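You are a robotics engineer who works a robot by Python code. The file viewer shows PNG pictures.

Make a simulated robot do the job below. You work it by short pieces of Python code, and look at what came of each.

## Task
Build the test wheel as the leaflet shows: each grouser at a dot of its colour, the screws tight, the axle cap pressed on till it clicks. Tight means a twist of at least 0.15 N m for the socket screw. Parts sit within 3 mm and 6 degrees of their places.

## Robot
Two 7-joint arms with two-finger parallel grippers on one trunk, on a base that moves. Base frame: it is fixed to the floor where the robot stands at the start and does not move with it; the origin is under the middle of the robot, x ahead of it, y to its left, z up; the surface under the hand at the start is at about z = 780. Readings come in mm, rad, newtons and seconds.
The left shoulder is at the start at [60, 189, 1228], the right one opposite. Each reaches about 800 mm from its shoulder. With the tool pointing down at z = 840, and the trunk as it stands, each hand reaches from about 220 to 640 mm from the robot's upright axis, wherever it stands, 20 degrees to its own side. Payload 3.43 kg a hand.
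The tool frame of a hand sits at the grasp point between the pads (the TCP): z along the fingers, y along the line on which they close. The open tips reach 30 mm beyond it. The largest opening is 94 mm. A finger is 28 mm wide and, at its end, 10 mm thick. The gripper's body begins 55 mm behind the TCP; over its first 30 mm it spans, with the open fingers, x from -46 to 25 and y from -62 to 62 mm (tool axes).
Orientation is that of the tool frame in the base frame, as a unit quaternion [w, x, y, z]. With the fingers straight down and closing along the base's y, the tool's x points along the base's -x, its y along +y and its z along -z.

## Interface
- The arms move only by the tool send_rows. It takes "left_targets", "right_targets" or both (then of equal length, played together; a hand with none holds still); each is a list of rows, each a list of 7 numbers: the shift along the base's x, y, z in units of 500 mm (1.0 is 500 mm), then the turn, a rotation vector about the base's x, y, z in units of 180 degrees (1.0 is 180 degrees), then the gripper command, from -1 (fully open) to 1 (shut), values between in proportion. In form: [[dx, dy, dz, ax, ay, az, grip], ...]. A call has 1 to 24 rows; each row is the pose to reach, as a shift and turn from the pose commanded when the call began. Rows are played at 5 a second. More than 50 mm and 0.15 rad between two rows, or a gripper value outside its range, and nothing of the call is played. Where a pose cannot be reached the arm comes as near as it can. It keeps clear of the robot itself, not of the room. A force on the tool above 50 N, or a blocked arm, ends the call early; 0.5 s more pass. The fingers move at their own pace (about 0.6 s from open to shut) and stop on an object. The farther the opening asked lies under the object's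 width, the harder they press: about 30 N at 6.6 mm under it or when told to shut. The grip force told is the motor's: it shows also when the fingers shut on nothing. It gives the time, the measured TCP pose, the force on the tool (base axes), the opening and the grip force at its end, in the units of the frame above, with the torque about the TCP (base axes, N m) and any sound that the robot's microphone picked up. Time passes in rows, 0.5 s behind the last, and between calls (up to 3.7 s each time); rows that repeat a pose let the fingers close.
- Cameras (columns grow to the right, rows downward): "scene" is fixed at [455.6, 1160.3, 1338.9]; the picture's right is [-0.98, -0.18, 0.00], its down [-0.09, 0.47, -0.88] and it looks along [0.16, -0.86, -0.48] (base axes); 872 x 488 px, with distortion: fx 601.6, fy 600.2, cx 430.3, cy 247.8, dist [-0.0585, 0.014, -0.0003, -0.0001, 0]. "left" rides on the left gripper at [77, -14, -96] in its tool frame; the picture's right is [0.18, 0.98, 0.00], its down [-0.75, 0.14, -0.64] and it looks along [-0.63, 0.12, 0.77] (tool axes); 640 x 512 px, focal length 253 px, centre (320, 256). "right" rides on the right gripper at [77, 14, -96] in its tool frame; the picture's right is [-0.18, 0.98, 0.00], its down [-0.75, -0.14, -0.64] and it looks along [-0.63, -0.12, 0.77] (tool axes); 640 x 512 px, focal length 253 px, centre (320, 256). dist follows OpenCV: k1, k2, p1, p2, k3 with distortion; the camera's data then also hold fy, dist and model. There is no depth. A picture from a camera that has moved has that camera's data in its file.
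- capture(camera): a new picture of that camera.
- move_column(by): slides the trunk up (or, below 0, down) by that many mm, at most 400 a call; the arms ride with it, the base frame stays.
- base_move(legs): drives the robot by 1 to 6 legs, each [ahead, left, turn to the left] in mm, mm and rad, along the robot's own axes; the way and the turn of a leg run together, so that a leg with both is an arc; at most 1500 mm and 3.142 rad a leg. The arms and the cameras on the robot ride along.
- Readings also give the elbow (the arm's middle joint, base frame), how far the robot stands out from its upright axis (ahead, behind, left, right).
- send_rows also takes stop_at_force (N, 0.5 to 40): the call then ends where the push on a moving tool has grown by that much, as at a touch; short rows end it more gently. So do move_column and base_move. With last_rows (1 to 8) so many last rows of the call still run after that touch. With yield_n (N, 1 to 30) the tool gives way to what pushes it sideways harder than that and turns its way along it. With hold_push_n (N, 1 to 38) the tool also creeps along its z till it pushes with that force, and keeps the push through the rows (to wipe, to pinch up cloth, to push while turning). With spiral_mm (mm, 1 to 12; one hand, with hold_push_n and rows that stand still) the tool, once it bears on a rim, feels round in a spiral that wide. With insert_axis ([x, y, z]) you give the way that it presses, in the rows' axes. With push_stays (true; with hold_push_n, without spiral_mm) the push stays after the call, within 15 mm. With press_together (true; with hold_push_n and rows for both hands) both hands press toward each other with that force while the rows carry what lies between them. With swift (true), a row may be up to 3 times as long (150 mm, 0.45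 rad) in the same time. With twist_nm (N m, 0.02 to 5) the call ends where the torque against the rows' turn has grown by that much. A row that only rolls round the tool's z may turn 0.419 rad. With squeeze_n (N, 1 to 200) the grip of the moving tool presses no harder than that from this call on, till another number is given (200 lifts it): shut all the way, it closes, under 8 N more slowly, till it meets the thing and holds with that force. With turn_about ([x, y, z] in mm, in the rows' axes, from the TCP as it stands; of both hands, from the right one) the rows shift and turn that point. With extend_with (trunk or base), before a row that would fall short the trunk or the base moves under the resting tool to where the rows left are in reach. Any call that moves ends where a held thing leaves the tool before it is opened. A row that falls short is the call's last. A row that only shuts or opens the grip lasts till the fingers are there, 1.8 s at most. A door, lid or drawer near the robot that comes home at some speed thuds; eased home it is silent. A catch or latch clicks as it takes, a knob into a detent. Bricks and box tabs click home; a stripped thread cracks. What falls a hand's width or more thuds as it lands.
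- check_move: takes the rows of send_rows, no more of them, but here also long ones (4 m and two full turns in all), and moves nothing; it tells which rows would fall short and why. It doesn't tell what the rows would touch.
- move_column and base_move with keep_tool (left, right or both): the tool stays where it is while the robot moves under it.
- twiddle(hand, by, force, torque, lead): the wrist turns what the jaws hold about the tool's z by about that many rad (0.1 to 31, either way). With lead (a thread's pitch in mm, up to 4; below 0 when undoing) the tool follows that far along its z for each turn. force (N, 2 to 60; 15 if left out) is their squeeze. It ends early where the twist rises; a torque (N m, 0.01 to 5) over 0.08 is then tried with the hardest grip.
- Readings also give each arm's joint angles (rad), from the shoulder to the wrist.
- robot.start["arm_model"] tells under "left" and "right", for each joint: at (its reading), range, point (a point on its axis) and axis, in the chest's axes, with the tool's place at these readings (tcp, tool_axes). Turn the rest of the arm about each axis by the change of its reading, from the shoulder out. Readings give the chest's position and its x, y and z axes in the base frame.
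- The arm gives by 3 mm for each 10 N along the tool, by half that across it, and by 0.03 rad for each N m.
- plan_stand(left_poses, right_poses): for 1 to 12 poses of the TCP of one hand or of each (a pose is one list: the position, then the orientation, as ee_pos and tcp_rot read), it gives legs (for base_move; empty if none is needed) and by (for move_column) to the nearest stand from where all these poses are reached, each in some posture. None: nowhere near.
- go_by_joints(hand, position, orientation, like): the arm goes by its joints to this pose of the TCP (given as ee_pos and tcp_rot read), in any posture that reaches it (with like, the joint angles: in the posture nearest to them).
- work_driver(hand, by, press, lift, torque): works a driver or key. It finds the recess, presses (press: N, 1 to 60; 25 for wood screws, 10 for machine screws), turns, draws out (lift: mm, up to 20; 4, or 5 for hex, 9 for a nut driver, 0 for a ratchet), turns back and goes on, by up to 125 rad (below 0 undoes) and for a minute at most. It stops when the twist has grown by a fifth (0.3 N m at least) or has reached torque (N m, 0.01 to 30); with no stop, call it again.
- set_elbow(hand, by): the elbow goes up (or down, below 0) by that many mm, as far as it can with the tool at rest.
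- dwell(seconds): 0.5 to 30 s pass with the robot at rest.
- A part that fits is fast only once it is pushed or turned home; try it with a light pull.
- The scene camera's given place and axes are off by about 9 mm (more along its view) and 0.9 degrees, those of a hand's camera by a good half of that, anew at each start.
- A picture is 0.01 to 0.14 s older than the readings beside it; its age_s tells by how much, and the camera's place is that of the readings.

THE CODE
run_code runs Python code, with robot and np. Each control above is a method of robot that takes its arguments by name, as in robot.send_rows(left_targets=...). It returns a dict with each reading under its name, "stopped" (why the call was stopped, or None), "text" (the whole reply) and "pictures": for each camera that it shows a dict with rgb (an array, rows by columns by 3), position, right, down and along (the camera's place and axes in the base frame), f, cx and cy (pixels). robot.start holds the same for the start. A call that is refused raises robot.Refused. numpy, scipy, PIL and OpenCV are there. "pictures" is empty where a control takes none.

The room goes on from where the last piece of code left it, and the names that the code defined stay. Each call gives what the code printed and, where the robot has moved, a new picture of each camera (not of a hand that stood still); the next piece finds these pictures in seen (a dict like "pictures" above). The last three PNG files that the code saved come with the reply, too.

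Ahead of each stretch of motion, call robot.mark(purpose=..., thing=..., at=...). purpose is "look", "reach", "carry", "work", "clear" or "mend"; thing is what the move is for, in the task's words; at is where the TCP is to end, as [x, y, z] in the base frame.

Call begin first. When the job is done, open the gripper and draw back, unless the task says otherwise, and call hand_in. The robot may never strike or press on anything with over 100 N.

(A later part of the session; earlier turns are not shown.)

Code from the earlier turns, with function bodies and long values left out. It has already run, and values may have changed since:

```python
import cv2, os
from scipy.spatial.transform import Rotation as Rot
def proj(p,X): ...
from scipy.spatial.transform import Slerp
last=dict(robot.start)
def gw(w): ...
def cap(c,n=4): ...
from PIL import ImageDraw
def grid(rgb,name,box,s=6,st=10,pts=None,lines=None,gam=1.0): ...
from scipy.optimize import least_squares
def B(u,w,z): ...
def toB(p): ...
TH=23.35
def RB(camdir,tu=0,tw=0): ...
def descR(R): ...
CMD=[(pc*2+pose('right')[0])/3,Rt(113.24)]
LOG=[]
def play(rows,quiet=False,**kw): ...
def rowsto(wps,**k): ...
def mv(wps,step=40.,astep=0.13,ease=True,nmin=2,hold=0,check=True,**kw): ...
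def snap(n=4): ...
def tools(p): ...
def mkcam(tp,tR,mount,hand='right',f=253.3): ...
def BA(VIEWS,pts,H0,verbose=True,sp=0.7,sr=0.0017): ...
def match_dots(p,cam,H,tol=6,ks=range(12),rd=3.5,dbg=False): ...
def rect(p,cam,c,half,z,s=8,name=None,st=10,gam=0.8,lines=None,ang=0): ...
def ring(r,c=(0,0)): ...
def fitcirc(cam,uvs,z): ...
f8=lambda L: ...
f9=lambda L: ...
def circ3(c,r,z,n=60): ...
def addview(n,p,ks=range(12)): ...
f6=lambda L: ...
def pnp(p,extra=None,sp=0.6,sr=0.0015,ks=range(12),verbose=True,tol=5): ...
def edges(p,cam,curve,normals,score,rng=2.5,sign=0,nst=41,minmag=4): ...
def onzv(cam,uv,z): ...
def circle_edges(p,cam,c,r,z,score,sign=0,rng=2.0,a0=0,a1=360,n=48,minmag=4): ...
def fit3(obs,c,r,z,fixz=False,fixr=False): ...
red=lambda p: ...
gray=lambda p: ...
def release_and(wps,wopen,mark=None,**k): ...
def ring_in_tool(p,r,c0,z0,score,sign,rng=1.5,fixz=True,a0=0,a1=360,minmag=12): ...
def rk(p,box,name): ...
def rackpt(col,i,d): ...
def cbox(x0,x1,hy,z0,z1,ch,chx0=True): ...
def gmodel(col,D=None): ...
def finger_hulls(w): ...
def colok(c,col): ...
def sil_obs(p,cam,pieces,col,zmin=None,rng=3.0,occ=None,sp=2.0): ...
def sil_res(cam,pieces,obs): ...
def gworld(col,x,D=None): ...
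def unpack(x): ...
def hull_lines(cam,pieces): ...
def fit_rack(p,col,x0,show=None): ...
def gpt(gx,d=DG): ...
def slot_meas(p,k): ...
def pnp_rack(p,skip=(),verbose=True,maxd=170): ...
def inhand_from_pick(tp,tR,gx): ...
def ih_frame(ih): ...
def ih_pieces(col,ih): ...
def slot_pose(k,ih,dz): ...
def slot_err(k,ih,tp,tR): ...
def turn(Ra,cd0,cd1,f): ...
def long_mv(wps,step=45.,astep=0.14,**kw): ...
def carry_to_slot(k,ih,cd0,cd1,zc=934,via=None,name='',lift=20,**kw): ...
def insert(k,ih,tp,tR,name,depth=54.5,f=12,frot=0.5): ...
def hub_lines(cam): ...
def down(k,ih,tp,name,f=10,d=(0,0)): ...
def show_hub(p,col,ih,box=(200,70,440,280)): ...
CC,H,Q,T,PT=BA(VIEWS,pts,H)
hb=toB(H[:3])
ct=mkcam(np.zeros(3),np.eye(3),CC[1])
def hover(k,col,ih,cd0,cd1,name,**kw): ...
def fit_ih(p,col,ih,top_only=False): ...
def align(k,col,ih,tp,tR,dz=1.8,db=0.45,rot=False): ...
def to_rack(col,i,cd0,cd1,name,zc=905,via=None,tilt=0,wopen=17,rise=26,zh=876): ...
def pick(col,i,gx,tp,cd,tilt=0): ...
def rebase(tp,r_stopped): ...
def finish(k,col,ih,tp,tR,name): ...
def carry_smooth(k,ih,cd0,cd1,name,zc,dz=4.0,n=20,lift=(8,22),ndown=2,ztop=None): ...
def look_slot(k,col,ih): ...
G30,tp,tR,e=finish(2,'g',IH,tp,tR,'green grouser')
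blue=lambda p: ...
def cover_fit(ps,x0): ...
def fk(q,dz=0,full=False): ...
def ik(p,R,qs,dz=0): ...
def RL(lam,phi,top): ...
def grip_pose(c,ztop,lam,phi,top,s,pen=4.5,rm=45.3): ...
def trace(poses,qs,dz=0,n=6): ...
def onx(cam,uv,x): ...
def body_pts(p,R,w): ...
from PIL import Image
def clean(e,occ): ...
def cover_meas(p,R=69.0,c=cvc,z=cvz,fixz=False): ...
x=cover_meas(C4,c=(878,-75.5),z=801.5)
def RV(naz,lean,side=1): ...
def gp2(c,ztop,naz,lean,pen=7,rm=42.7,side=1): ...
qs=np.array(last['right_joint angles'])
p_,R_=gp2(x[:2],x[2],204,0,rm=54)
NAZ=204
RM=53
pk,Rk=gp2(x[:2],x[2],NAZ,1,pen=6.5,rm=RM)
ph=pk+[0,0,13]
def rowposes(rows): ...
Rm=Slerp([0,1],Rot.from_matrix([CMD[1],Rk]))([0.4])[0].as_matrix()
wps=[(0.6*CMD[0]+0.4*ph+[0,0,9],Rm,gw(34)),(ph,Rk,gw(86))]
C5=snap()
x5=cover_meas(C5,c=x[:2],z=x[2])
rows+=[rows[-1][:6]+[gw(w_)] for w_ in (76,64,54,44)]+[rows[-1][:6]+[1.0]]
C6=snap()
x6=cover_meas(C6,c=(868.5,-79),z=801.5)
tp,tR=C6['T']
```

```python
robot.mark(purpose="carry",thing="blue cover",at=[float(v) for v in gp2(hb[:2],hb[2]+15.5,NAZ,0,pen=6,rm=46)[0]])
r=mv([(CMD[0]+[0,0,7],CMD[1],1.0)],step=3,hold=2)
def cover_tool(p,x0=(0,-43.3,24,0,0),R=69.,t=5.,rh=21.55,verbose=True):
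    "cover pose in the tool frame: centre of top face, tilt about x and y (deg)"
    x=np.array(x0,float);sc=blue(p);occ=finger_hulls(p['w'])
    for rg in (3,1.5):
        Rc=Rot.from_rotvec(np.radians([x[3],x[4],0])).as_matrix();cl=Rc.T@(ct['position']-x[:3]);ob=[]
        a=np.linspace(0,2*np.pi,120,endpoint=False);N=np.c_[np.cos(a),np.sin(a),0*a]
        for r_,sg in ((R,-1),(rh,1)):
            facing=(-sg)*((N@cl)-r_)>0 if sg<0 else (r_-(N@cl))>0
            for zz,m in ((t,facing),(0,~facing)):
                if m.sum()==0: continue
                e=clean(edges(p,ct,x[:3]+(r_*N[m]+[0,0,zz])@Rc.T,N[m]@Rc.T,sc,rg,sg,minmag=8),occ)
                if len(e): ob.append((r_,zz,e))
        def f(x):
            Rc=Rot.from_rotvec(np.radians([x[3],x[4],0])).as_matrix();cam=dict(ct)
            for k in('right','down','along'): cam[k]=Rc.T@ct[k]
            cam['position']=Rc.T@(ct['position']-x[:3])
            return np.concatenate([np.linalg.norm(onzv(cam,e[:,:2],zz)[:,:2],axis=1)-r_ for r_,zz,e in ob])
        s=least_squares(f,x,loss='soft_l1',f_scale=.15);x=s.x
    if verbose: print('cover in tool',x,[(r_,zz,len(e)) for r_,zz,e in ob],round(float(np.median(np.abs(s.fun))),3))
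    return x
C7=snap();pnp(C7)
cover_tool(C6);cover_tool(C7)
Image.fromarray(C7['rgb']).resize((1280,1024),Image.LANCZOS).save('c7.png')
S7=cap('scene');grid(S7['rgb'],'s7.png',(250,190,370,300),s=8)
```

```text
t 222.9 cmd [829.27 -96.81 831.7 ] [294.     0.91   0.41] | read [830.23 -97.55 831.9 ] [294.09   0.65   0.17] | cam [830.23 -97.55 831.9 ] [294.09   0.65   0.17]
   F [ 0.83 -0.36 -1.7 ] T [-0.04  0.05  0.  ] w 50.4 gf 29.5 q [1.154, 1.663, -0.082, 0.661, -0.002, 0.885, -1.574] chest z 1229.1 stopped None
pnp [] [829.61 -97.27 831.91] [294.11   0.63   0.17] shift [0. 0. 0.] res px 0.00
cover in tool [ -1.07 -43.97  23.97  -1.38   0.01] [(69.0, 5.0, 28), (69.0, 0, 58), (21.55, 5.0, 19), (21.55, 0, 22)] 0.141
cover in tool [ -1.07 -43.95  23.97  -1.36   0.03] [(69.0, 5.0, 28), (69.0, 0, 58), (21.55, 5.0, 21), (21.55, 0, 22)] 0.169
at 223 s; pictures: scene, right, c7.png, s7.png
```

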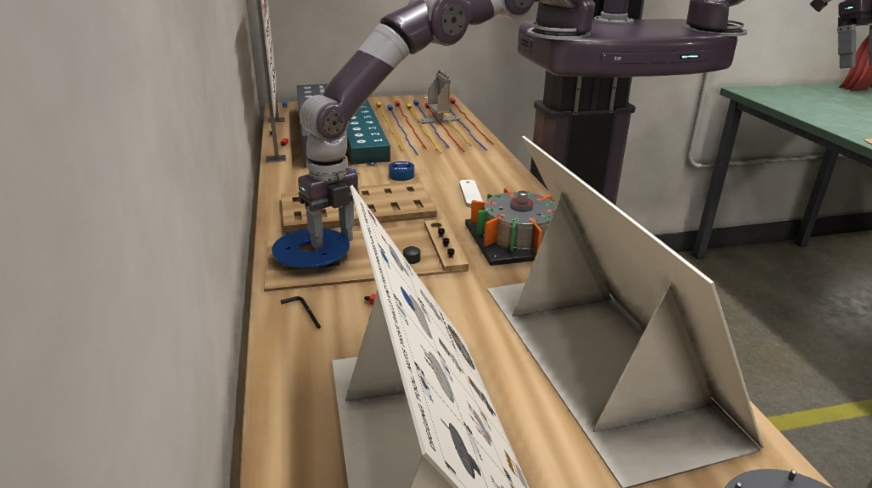

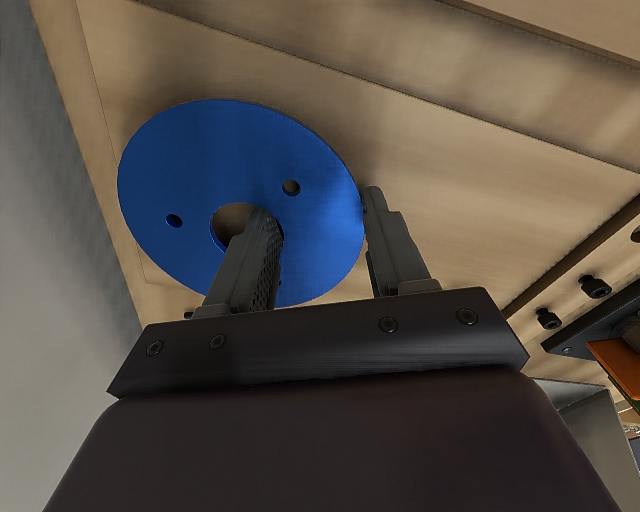

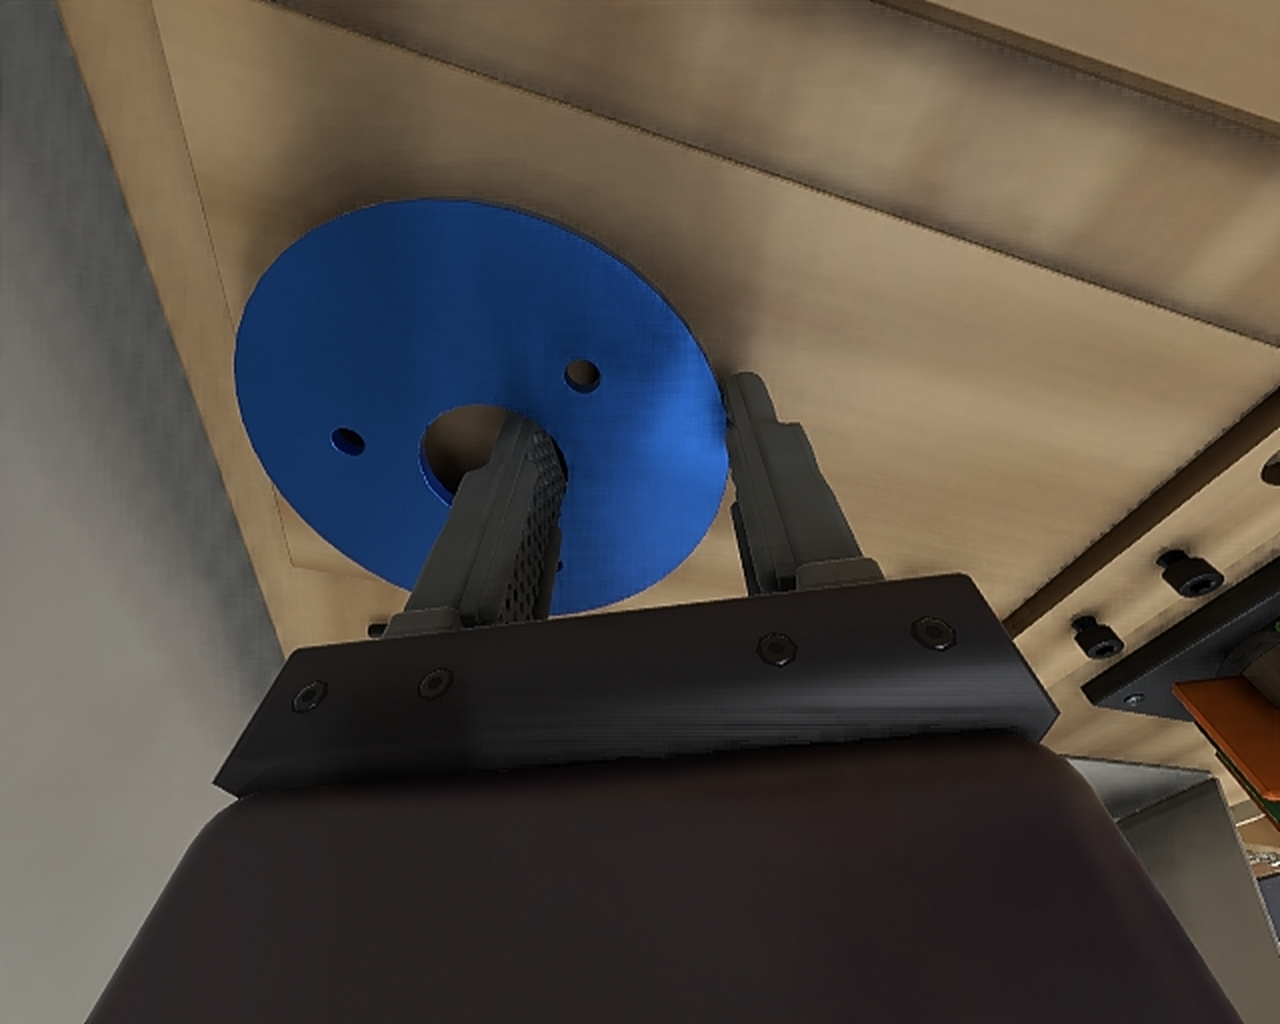

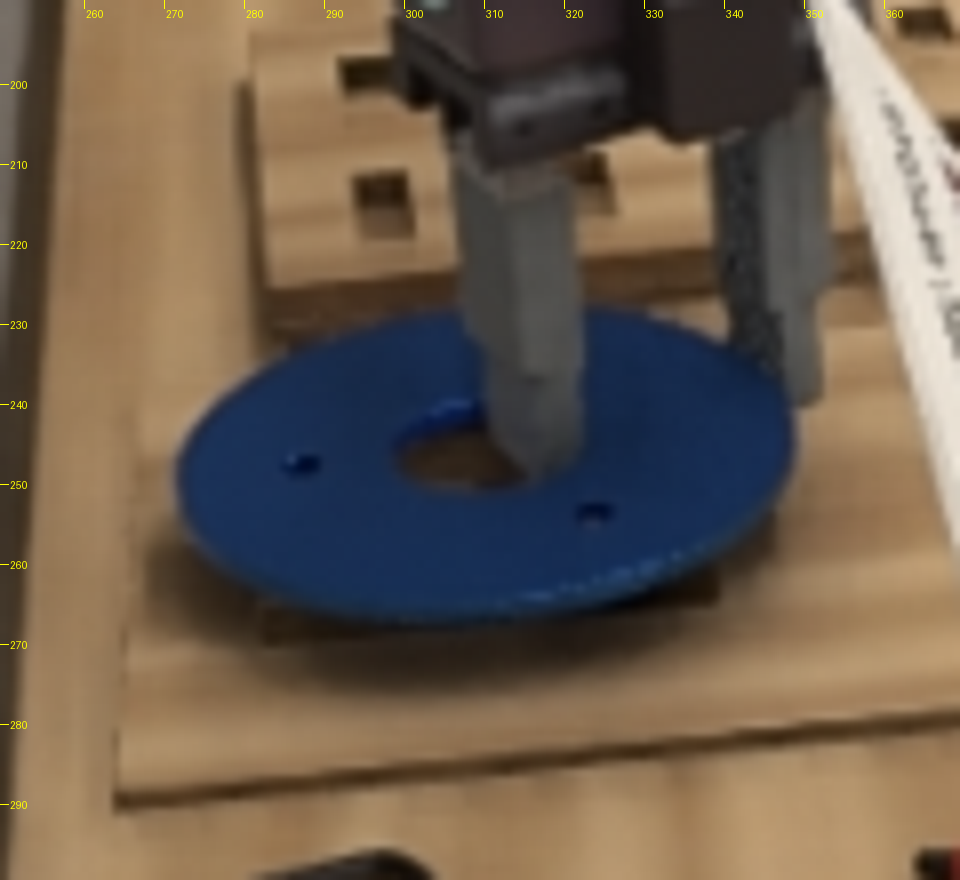

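```python
def camin(cam,o,Rc):
    c=dict(cam)
    for k in('right','down','along'): c[k]=Rc.T@cam[k]
    c['position']=Rc.T@(cam['position']-o);return c
def rect2(p,cam,c,half,z,s,name,lines=None,gam=0.8):
    n=int(2*half*s);g=(np.arange(n)+.5)/s-half;U,W=np.meshgrid(g,g)
    X=np.c_[c[0]+U.ravel(),c[1]+W.ravel(),np.full(n*n,z)];uv=proj(cam,X).reshape(n,n,2).astype(np.float32)
    im=cv2.remap(p['rgb'],uv[...,0],uv[...,1],cv2.INTER_CUBIC);im=Image.fromarray((255*(im/255.)**gam).astype(np.uint8));d=ImageDraw.Draw(im)
    for l in (lines or []): d.line([((a-c[0]+half)*s,(b-c[1]+half)*s) for a,b in l],fill=(0,255,255))
    if name: im.save(name)
    return im
C7b=snap(12)
for t_ in (3.5,4,5,6):
    print(t_,end=' ');xc=cover_tool(C7b,t=t_)
xc=cover_tool(C7b,t=5)
Rc=Rot.from_rotvec(np.radians([xc[3],xc[4],0])).as_matrix();cc=camin(ct,xc[:3],Rc)
hs=[np.array([41*np.cos(np.radians(a)),41*np.sin(np.radians(a))]) for a in (294-240,294-360,294-120)]
rect2(C7b,cc,(0,0),75,0,7,'c7r.png',lines=[ring(69),ring(21.55)]+[ring(4.5,h) for h in hs])
```

```text
3.5 cover in tool [ -0.98 -43.73  23.95  -1.2   -0.  ] [(69.0, 3.5, 28), (69.0, 0, 58), (21.55, 3.5, 20), (21.55, 0, 22)] 0.139
4 cover in tool [ -1.01 -43.83  23.95  -1.27  -0.  ] [(69.0, 4, 28), (69.0, 0, 58), (21.55, 4, 20), (21.55, 0, 22)] 0.149
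5 cover in tool [ -1.08 -43.96  23.97  -1.36   0.  ] [(69.0, 5, 28), (69.0, 0, 58), (21.55, 5, 21), (21.55, 0, 22)] 0.17
6 cover in tool [ -1.19 -44.37  23.98  -1.66  -0.04] [(69.0, 6, 28), (69.0, 0, 58), (21.55, 6, 20), (21.55, 0, 22)] 0.165
cover in tool [ -1.08 -43.96  23.97  -1.36   0.  ] [(69.0, 5, 28), (69.0, 0, 58), (21.55, 5, 21), (21.55, 0, 22)] 0.17
at 223 s; pictures: c7r.png
```

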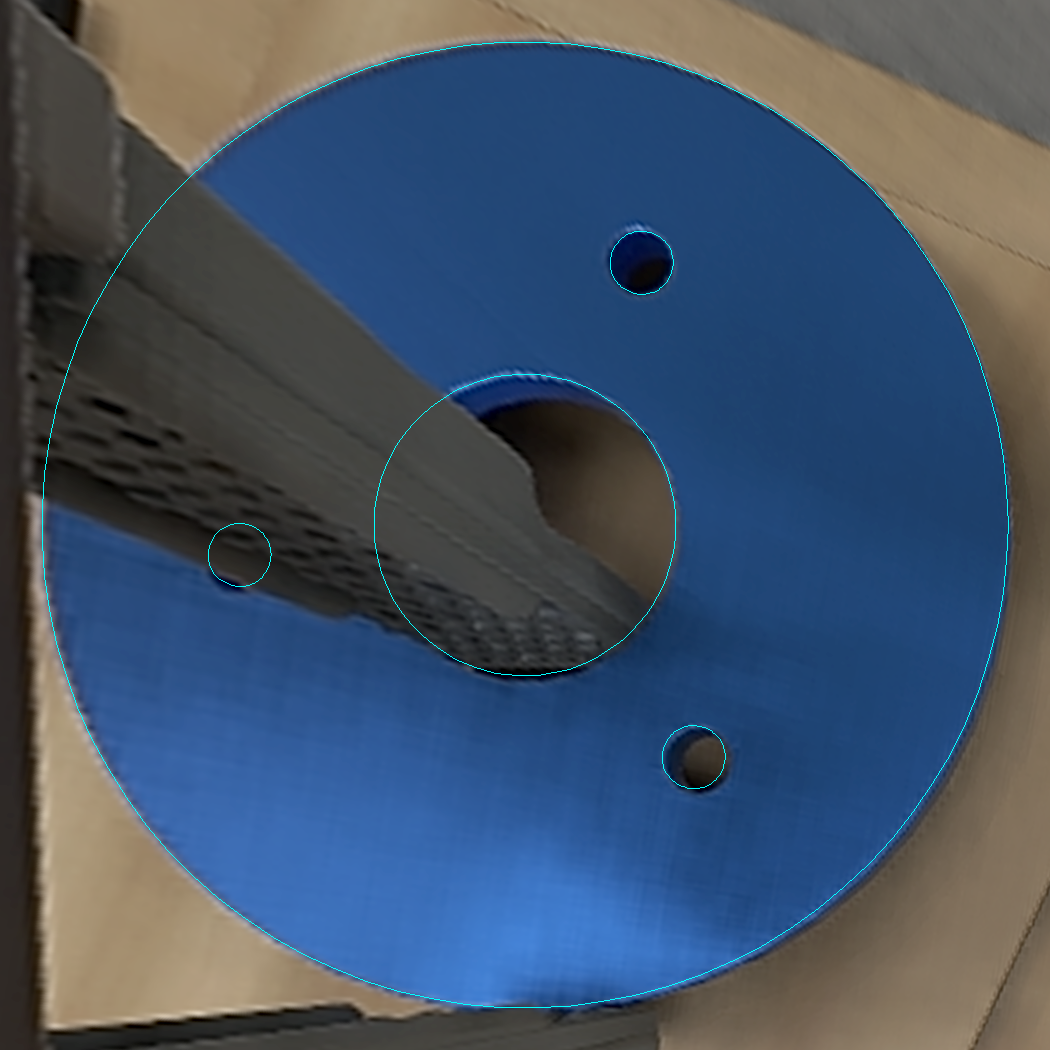

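```python
nv=B(np.cos(np.radians(NAZ)),np.sin(np.radians(NAZ)),0)
Rp=RB(293.9)
CT=np.array([-0.9,-43.6,23.95])
ph=B(hb[0],hb[1],887.5)+3.0*nv-Rp@CT
print(toB(ph))
p0=toB(CMD[0]);pe=toB(ph)
wps=[(B(815,p0[1],855),CMD[1],1.0),(B(740,-95,893),Rp,1.0),(B(620,-93,pe[2]+8),Rp,1.0),(B(pe[0]+25,pe[1],pe[2]+6),Rp,1.0),(ph,Rp,1.0)]
r=mv(wps,step=24,hold=1)
C8=snap(8);pnp(C8);cover_tool(C8)
Image.fromarray(C8['rgb']).resize((1280,1024),Image.LANCZOS).save('c8.png')
```

```text
[433.67 -93.81 911.45]
t 227.7 cmd [433.67 -93.81 911.45] [293.9   0.   -0. ] | read [434.71 -92.58 910.4 ] [294.09   0.08   0.08] | cam [434.71 -92.58 910.4 ] [294.09   0.08   0.08]
   F [-0.26 -0.1  -0.9 ] T [-0.03  0.07  0.  ] w 50.3 gf 29.5 q [0.45, 0.63, 0.539, 2.107, 0.014, -0.136, -0.885] chest z 1231.6 stopped None
pnp [] [434.11 -93.14 910.82] [294.04   0.13   0.04] shift [0. 0. 0.] res px 0.00
cover in tool [ -1.14 -44.18  24.1   -1.56   0.  ] [(69.0, 5.0, 28), (69.0, 0, 58), (21.55, 5.0, 16), (21.55, 0, 22)] 0.124
at 228 s; pictures: scene, right, c8.png
```

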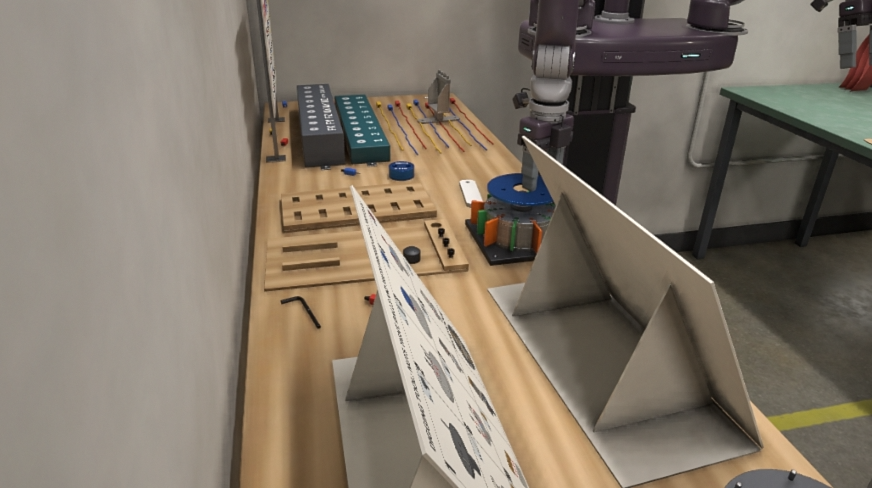

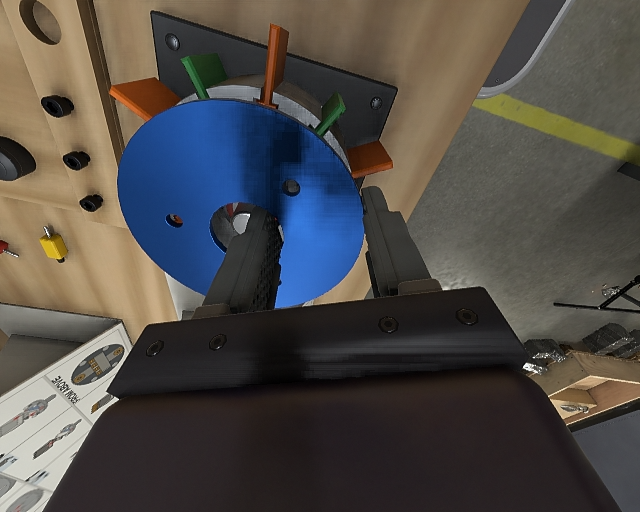

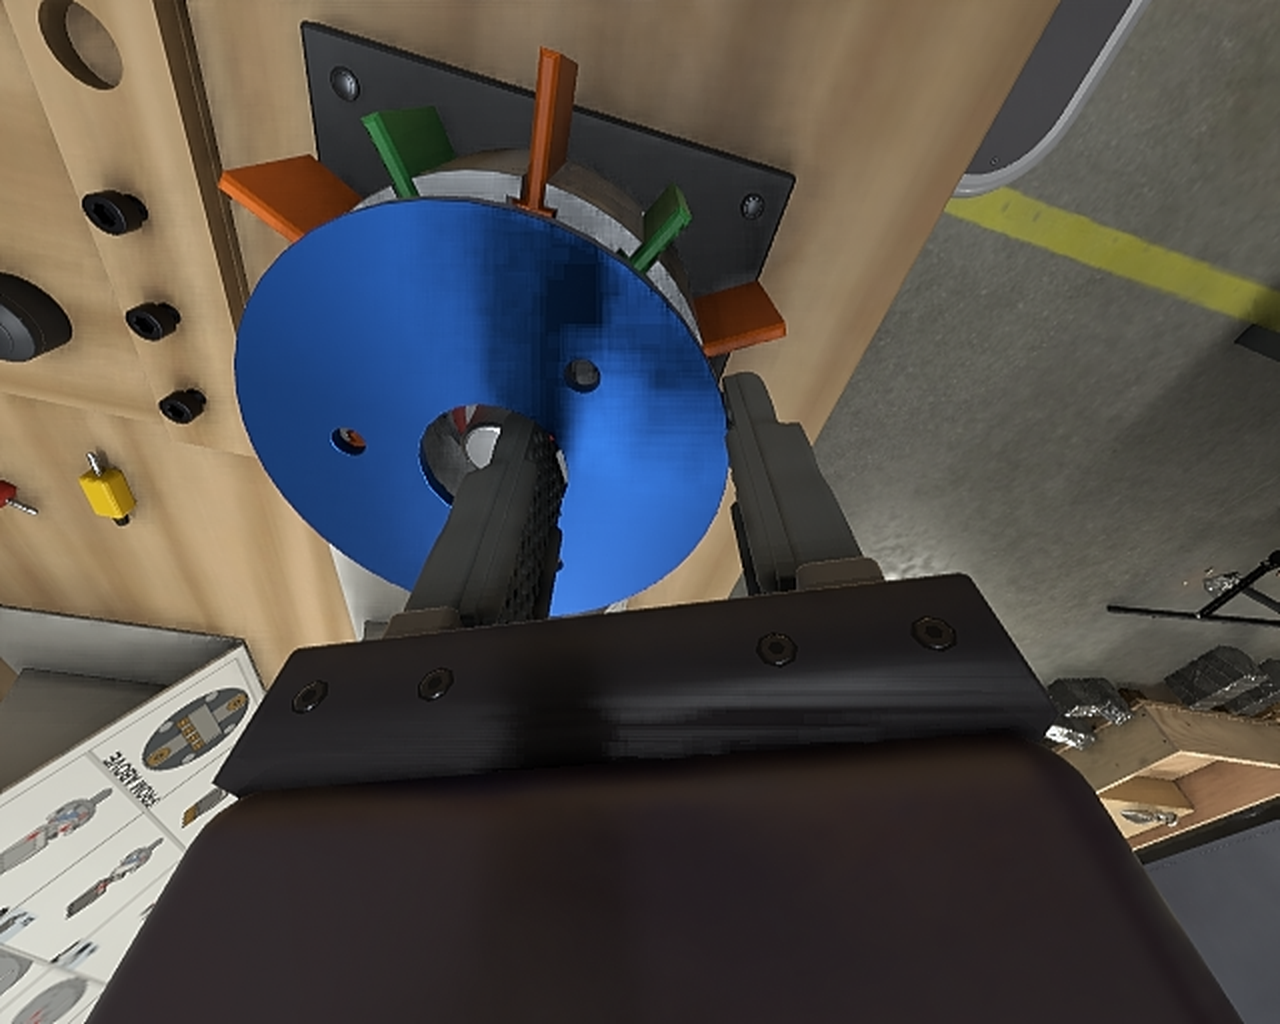

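```python
cam=C8['cam'];tp,tR=C8['T']
def c3(c,r,z,a0=0,a1=360): 
    t=np.radians(np.linspace(a0,a1,90)+TH);return B(c[0],c[1],z)+r*np.c_[np.cos(t),np.sin(t),0*t]
L=[proj(cam,c3(hb[:2],10,877.2)),proj(cam,c3(hb[:2],21,858.6)),proj(cam,c3(hb[:2],70,hb[2]))]
grid(C8['rgb'],'c8a.png',(205,190,295,265),s=13,lines=L[:2],gam=0.8)
grid(C8['rgb'],'c8b.png',(160,50,380,190),s=6,lines=L[2:],gam=0.8)
print('axle in tool',tR.T@(B(hb[0],hb[1],877.2)-tp))
e=circle_edges(C8,cam,hb[:2],10,877.2,gray(C8),-1,rng=2,a0=-60,a1=100,n=40,minmag=15);e=clean(e,finger_hulls(C8['w']))
print(len(e),fit3([(cam,e)],hb[:2],10,877.2,fixz=True,fixr=True),fit3([(cam,e)],hb[:2],9.3,877.2,fixz=True,fixr=True))
```

```text
axle in tool [ -0.37 -45.85  33.73]
11 (array([473.89, -74.59, 877.2 ,  10.  ]), 0.156, 11) (array([474.55, -74.9 , 877.2 ,   9.3 ]), 0.142, 11)
at 228 s; pictures: c8a.png, c8b.png
```

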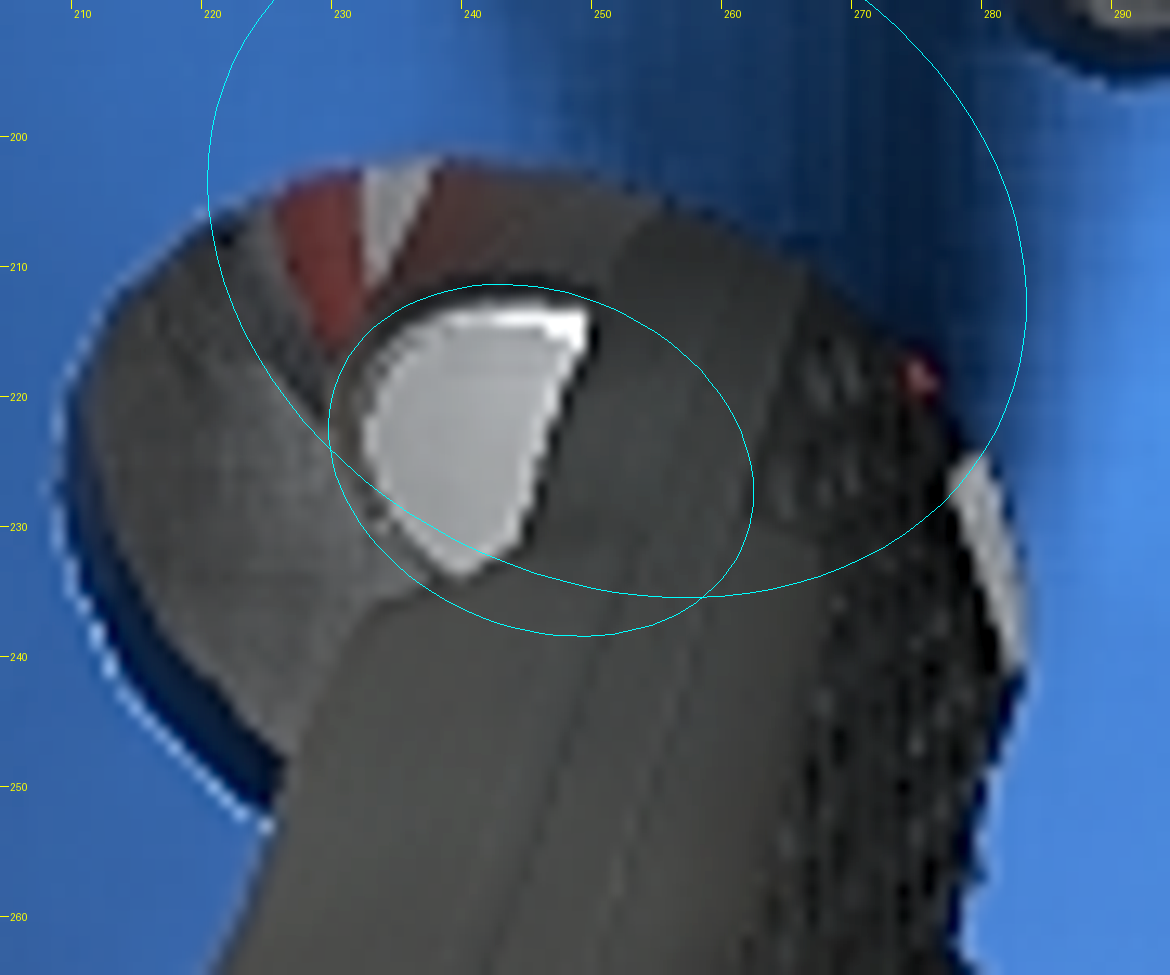

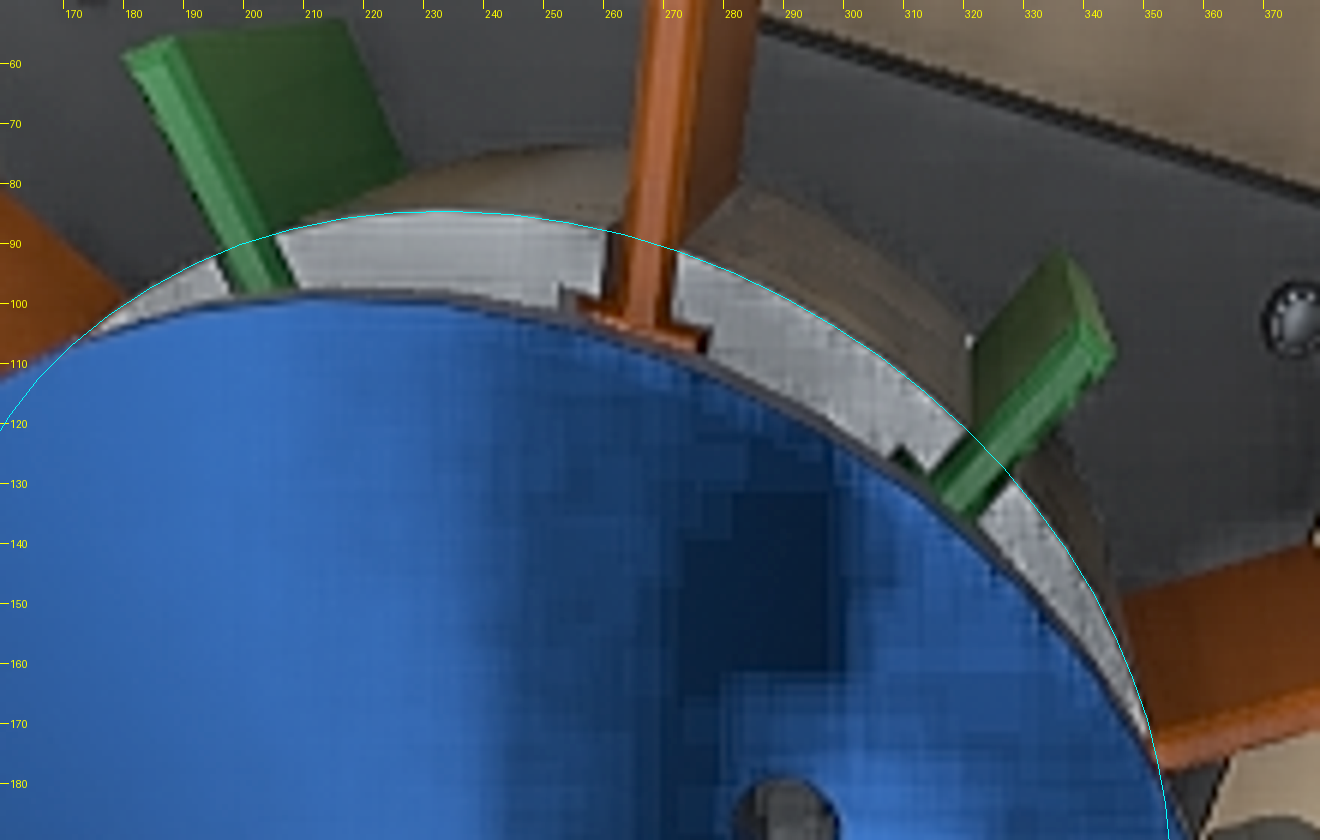

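```python
p1=CMD[0]+[0,0,-8]+0.2*nv+0.3*Rp[:,0]
p2=CMD[0]+[0,0,-22.0]-0.7*nv+0.4*Rp[:,0]
r=mv([(p1,Rp,1.0),(p2,Rp,1.0)],step=5,stop_at_force=5,hold=1)
C9=snap(8);pnp(C9);cover_tool(C9)
cam=C9['cam'];tp,tR=C9['T']
L=[proj(cam,c3(hb[:2],10,875.7)),proj(cam,c3(hb[:2],8.5,877.2)),proj(cam,c3(hb[:2],21,858.6)),proj(cam,c3(hb[:2],70,hb[2]))]
grid(C9['rgb'],'c9a.png',(195,190,295,275),s=12,lines=L[:3],gam=0.8)
grid(C9['rgb'],'c9b.png',(160,50,380,190),s=6,lines=L[3:],gam=0.8)
print('axle in tool',tR.T@(B(hb[0],hb[1],858.6)-tp))
```

```text
t 230.1 cmd [434.48 -93.89 889.45] [293.9   0.   -0. ] | read [435.84 -92.74 889.9 ] [293.94   0.08   0.08] | cam [435.84 -92.74 889.9 ] [293.94   0.08   0.08]
   F [-0.01 -0.54  0.6 ] T [ 0.01  0.02 -0.04] w 50.3 gf 29.4 q [0.454, 0.7, 0.562, 2.051, 0.017, -0.176, -0.888] chest z 1231.6 stopped stopped in row 8 (right hand): the force on the tool changed by as much as was asked; the commanded pose now lies on the row's line, as far along as the tool got
  >> stopped in row 8 (right hand): the force on the tool changed by as much as was asked; the commanded pose now lies on the row's line, as far along as the tool got
pnp [] [435.68 -92.13 890.28] [293.96   0.15   0.12] shift [0. 0. 0.] res px 0.00
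cover in tool [ -1.12 -44.22  24.    -1.63  -0.04] [(69.0, 5.0, 28), (69.0, 0, 57), (21.55, 5.0, 17), (21.55, 0, 22)] 0.148
axle in tool [ -0.11 -43.98  31.82]
at 230 s; pictures: scene, right, c9a.png, c9b.png
```

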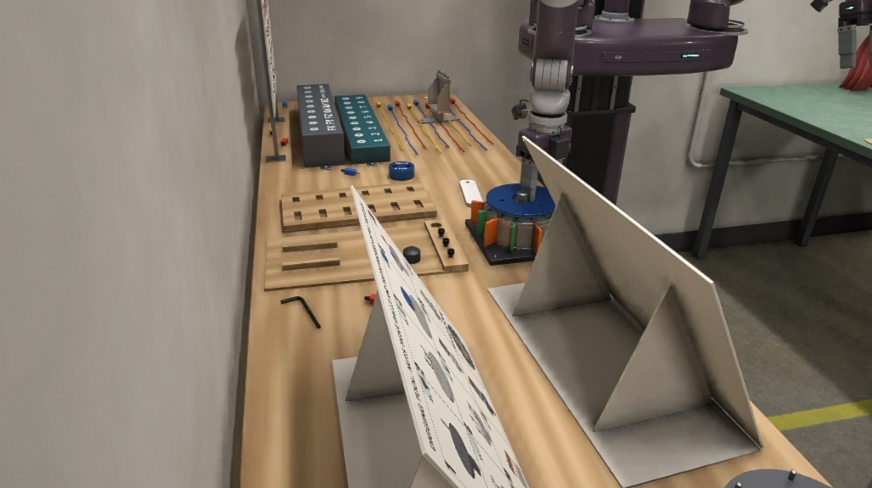

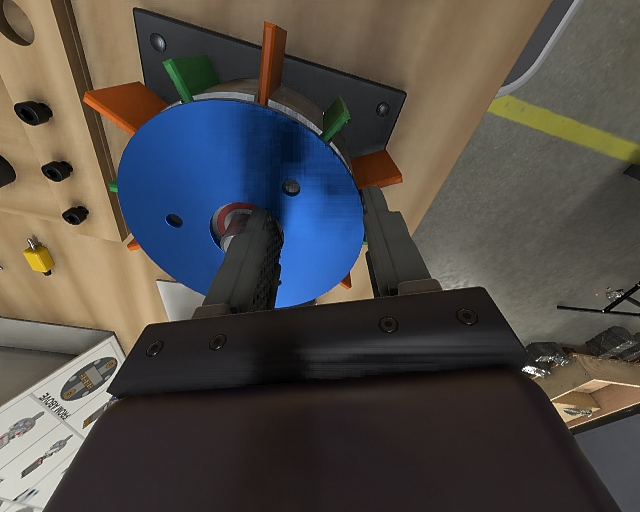

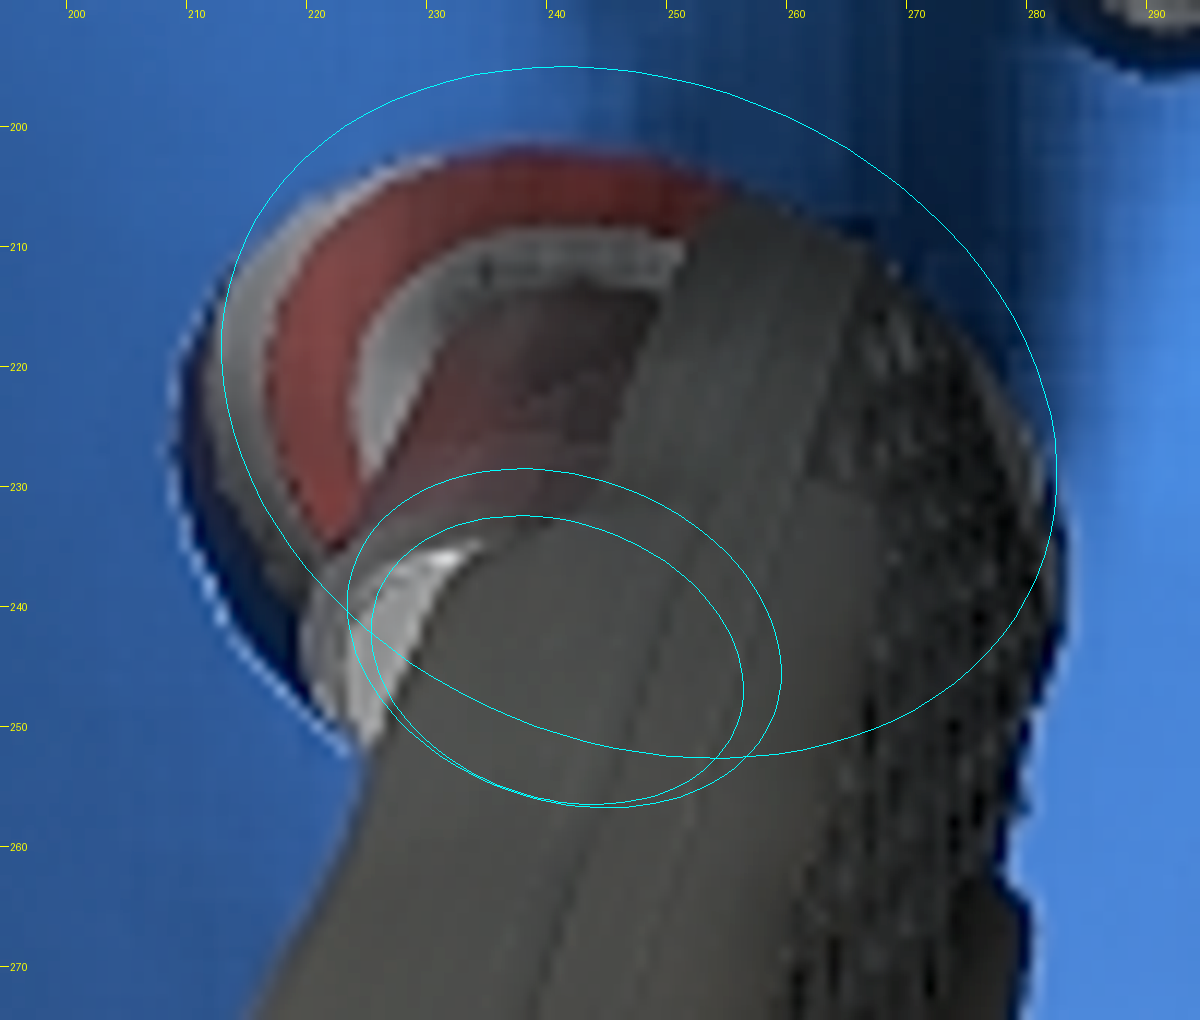

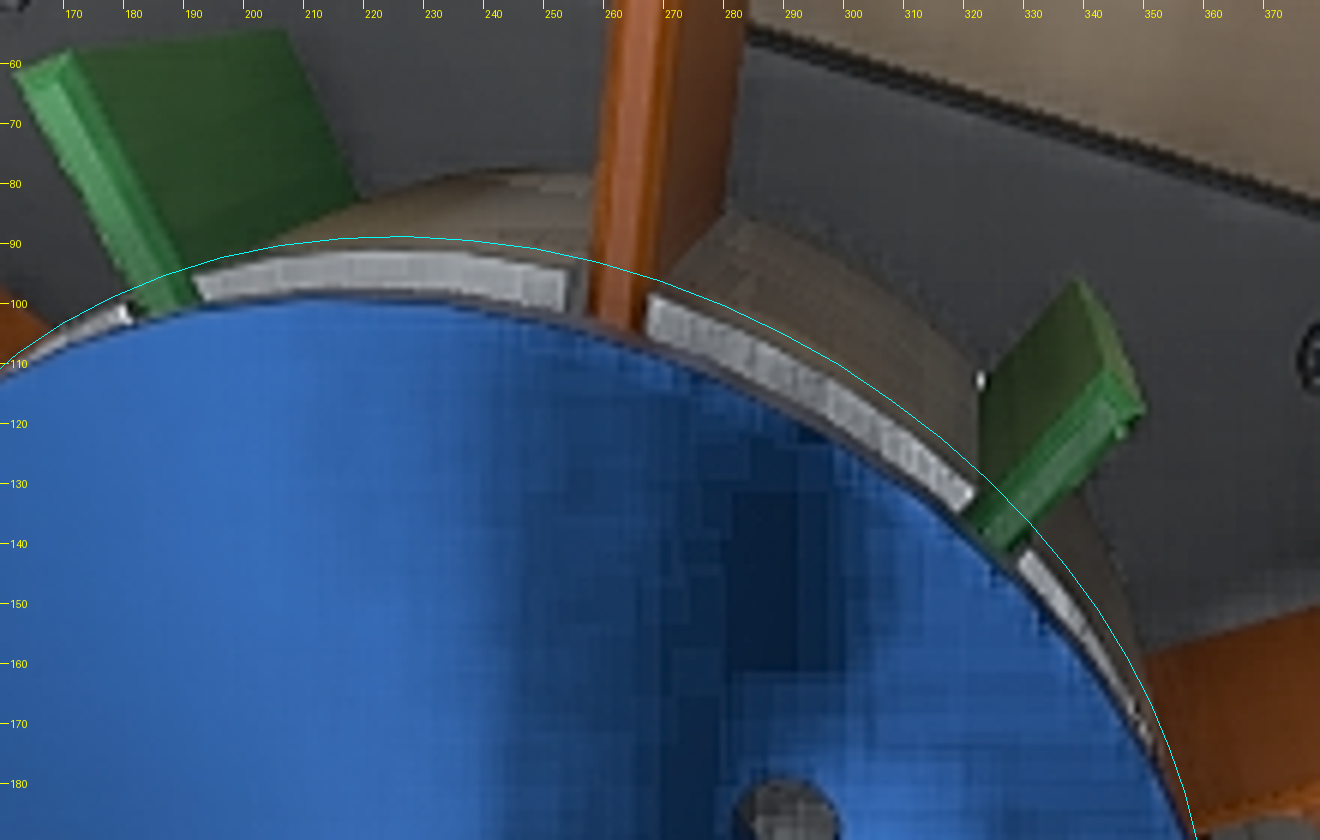

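```python
def fitshift(p,items,rounds=(2.5,1.2),sp=0.8):
    "items: (r,z,score,sign,a0,a1,minmag,freeR)"
    tp0,tR0=p['T'];e=np.zeros(3);rr=np.array([it[0] for it in items],float);occ=finger_hulls(p['w'])
    for rg in rounds:
        cam=mkcam(tp0+e,tR0,CC[1])
        ob=[clean(circle_edges(p,cam,hb[:2],rr[i],it[1],it[2],it[3],rng=rg,a0=it[4],a1=it[5],n=40,minmag=it[6]),occ) for i,it in enumerate(items)]
        def f(v):
            cam=mkcam(tp0+v[:3],tR0,CC[1]);o=[v[:3]/sp*0.15]
            for i,it in enumerate(items):
                o.append([(v[3+i]-it[0])*(0.01 if it[7] else 30)])
                if len(ob[i]): o.append(np.linalg.norm(onzv(cam,ob[i][:,:2],it[1])[:,:2]-B(hb[0],hb[1],0)[:2],axis=1)-v[3+i])
            return np.concatenate(o)
        s=least_squares(f,np.r_[e,rr],loss='soft_l1',f_scale=0.12);e=s.x[:3];rr=s.x[3:]
    print('shift',toB(e),'radii',rr,[len(o) for o in ob],round(float(np.median(np.abs(s.fun))),3))
    return tp0+e,tR0,ob
# radii of the red ring from a free view
p=G30
for r0,sg in ((13,1),(18,-1)):
    e=clean(circle_edges(p,p['cam'],hb[:2],r0,858.6,red(p),sg,rng=2,n=60,minmag=6),finger_hulls(p['w']));print(fit3([(p['cam'],e)],hb[:2],r0,858.6,fixz=True))
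rect(G30,G30['cam'],hb[:2],30,858.6,s=16,name='g30r.png',lines=[ring(21)])
```

```text
(array([475.91, -74.81, 858.6 ,  14.01]), 0.097, 32)
(array([476.  , -74.2 , 858.6 ,  17.66]), 0.031, 33)
at 230 s; pictures: g30r.png
```

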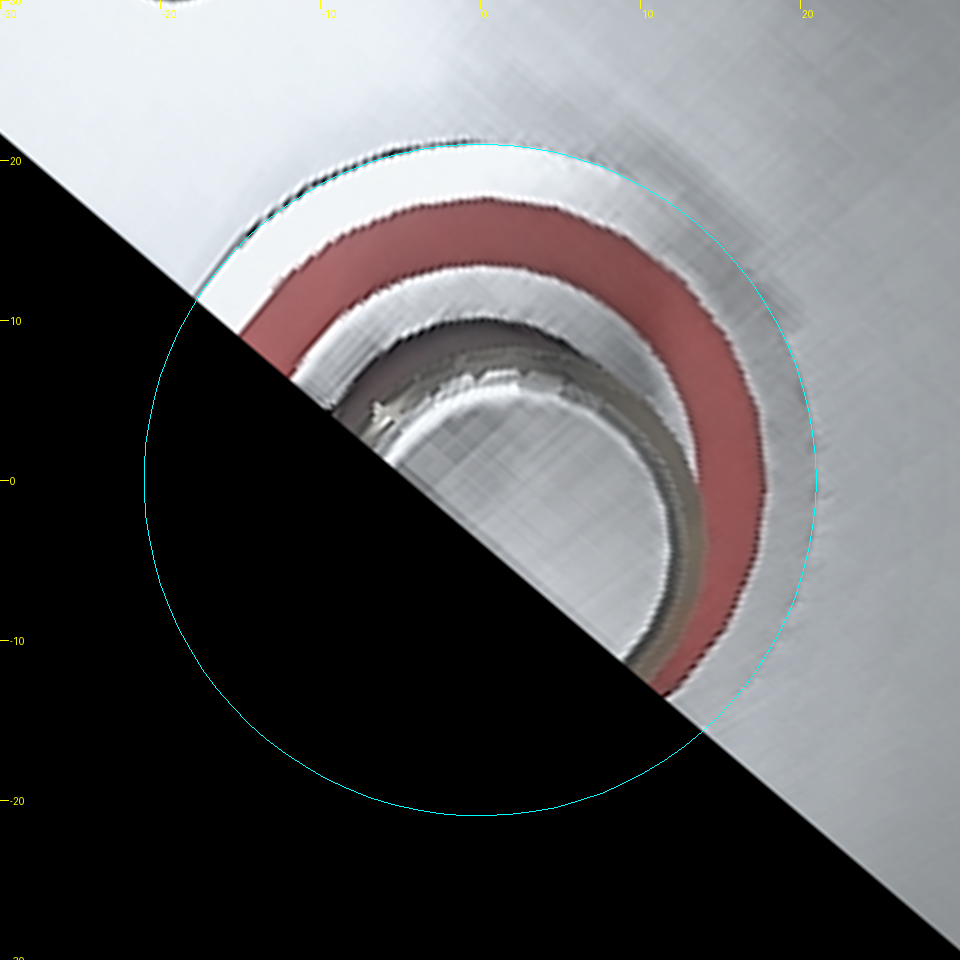

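```python
p=C9
tp,tR,ob=fitshift(p,[(70,hb[2],gray(p),-1,225,320,25,False),(17.6,858.6,red(p),-1,-10,75,10,False),(13.5,858.6,red(p),1,-60,50,10,False)])
print(toB(tp),'bearing top centre in tool',tR.T@(B(hb[0],hb[1],858.6)-tp))
cam=mkcam(tp,tR,CC[1])
xc=cover_tool(C9);Rc=Rot.from_rotvec(np.radians([xc[3],xc[4],0])).as_matrix()
a=np.linspace(0,2*np.pi,90);hole=lambda z,r=21.55:proj(ct,xc[:3]+np.c_[r*np.cos(a),r*np.sin(a),0*a+z]@Rc.T)
L=[proj(cam,c3(hb[:2],10,875.7)),proj(cam,c3(hb[:2],17.6,858.6)),proj(cam,c3(hb[:2],21,858.6)),hole(0),hole(5)]
grid(C9['rgb'],'c9a.png',(200,190,270,260),s=15,lines=L,gam=0.7)
grid(C9['rgb'],'c9c.png',(200,190,270,260),s=15,gam=0.7)
grid(C9['rgb'],'c9b.png',(160,50,380,190),s=6,lines=[proj(cam,c3(hb[:2],70,hb[2]))],gam=0.8)
```

```text
shift [-1.1  -1.15  0.03] radii [70.  17.6 13.5] [36, 21, 31] 0.096
[434.57 -93.27 890.3 ] bearing top centre in tool [ -0.71 -45.46  31.85]
cover in tool [ -1.12 -44.22  24.    -1.63  -0.04] [(69.0, 5.0, 28), (69.0, 0, 57), (21.55, 5.0, 17), (21.55, 0, 22)] 0.148
at 230 s; pictures: c9a.png, c9c.png, c9b.png
```

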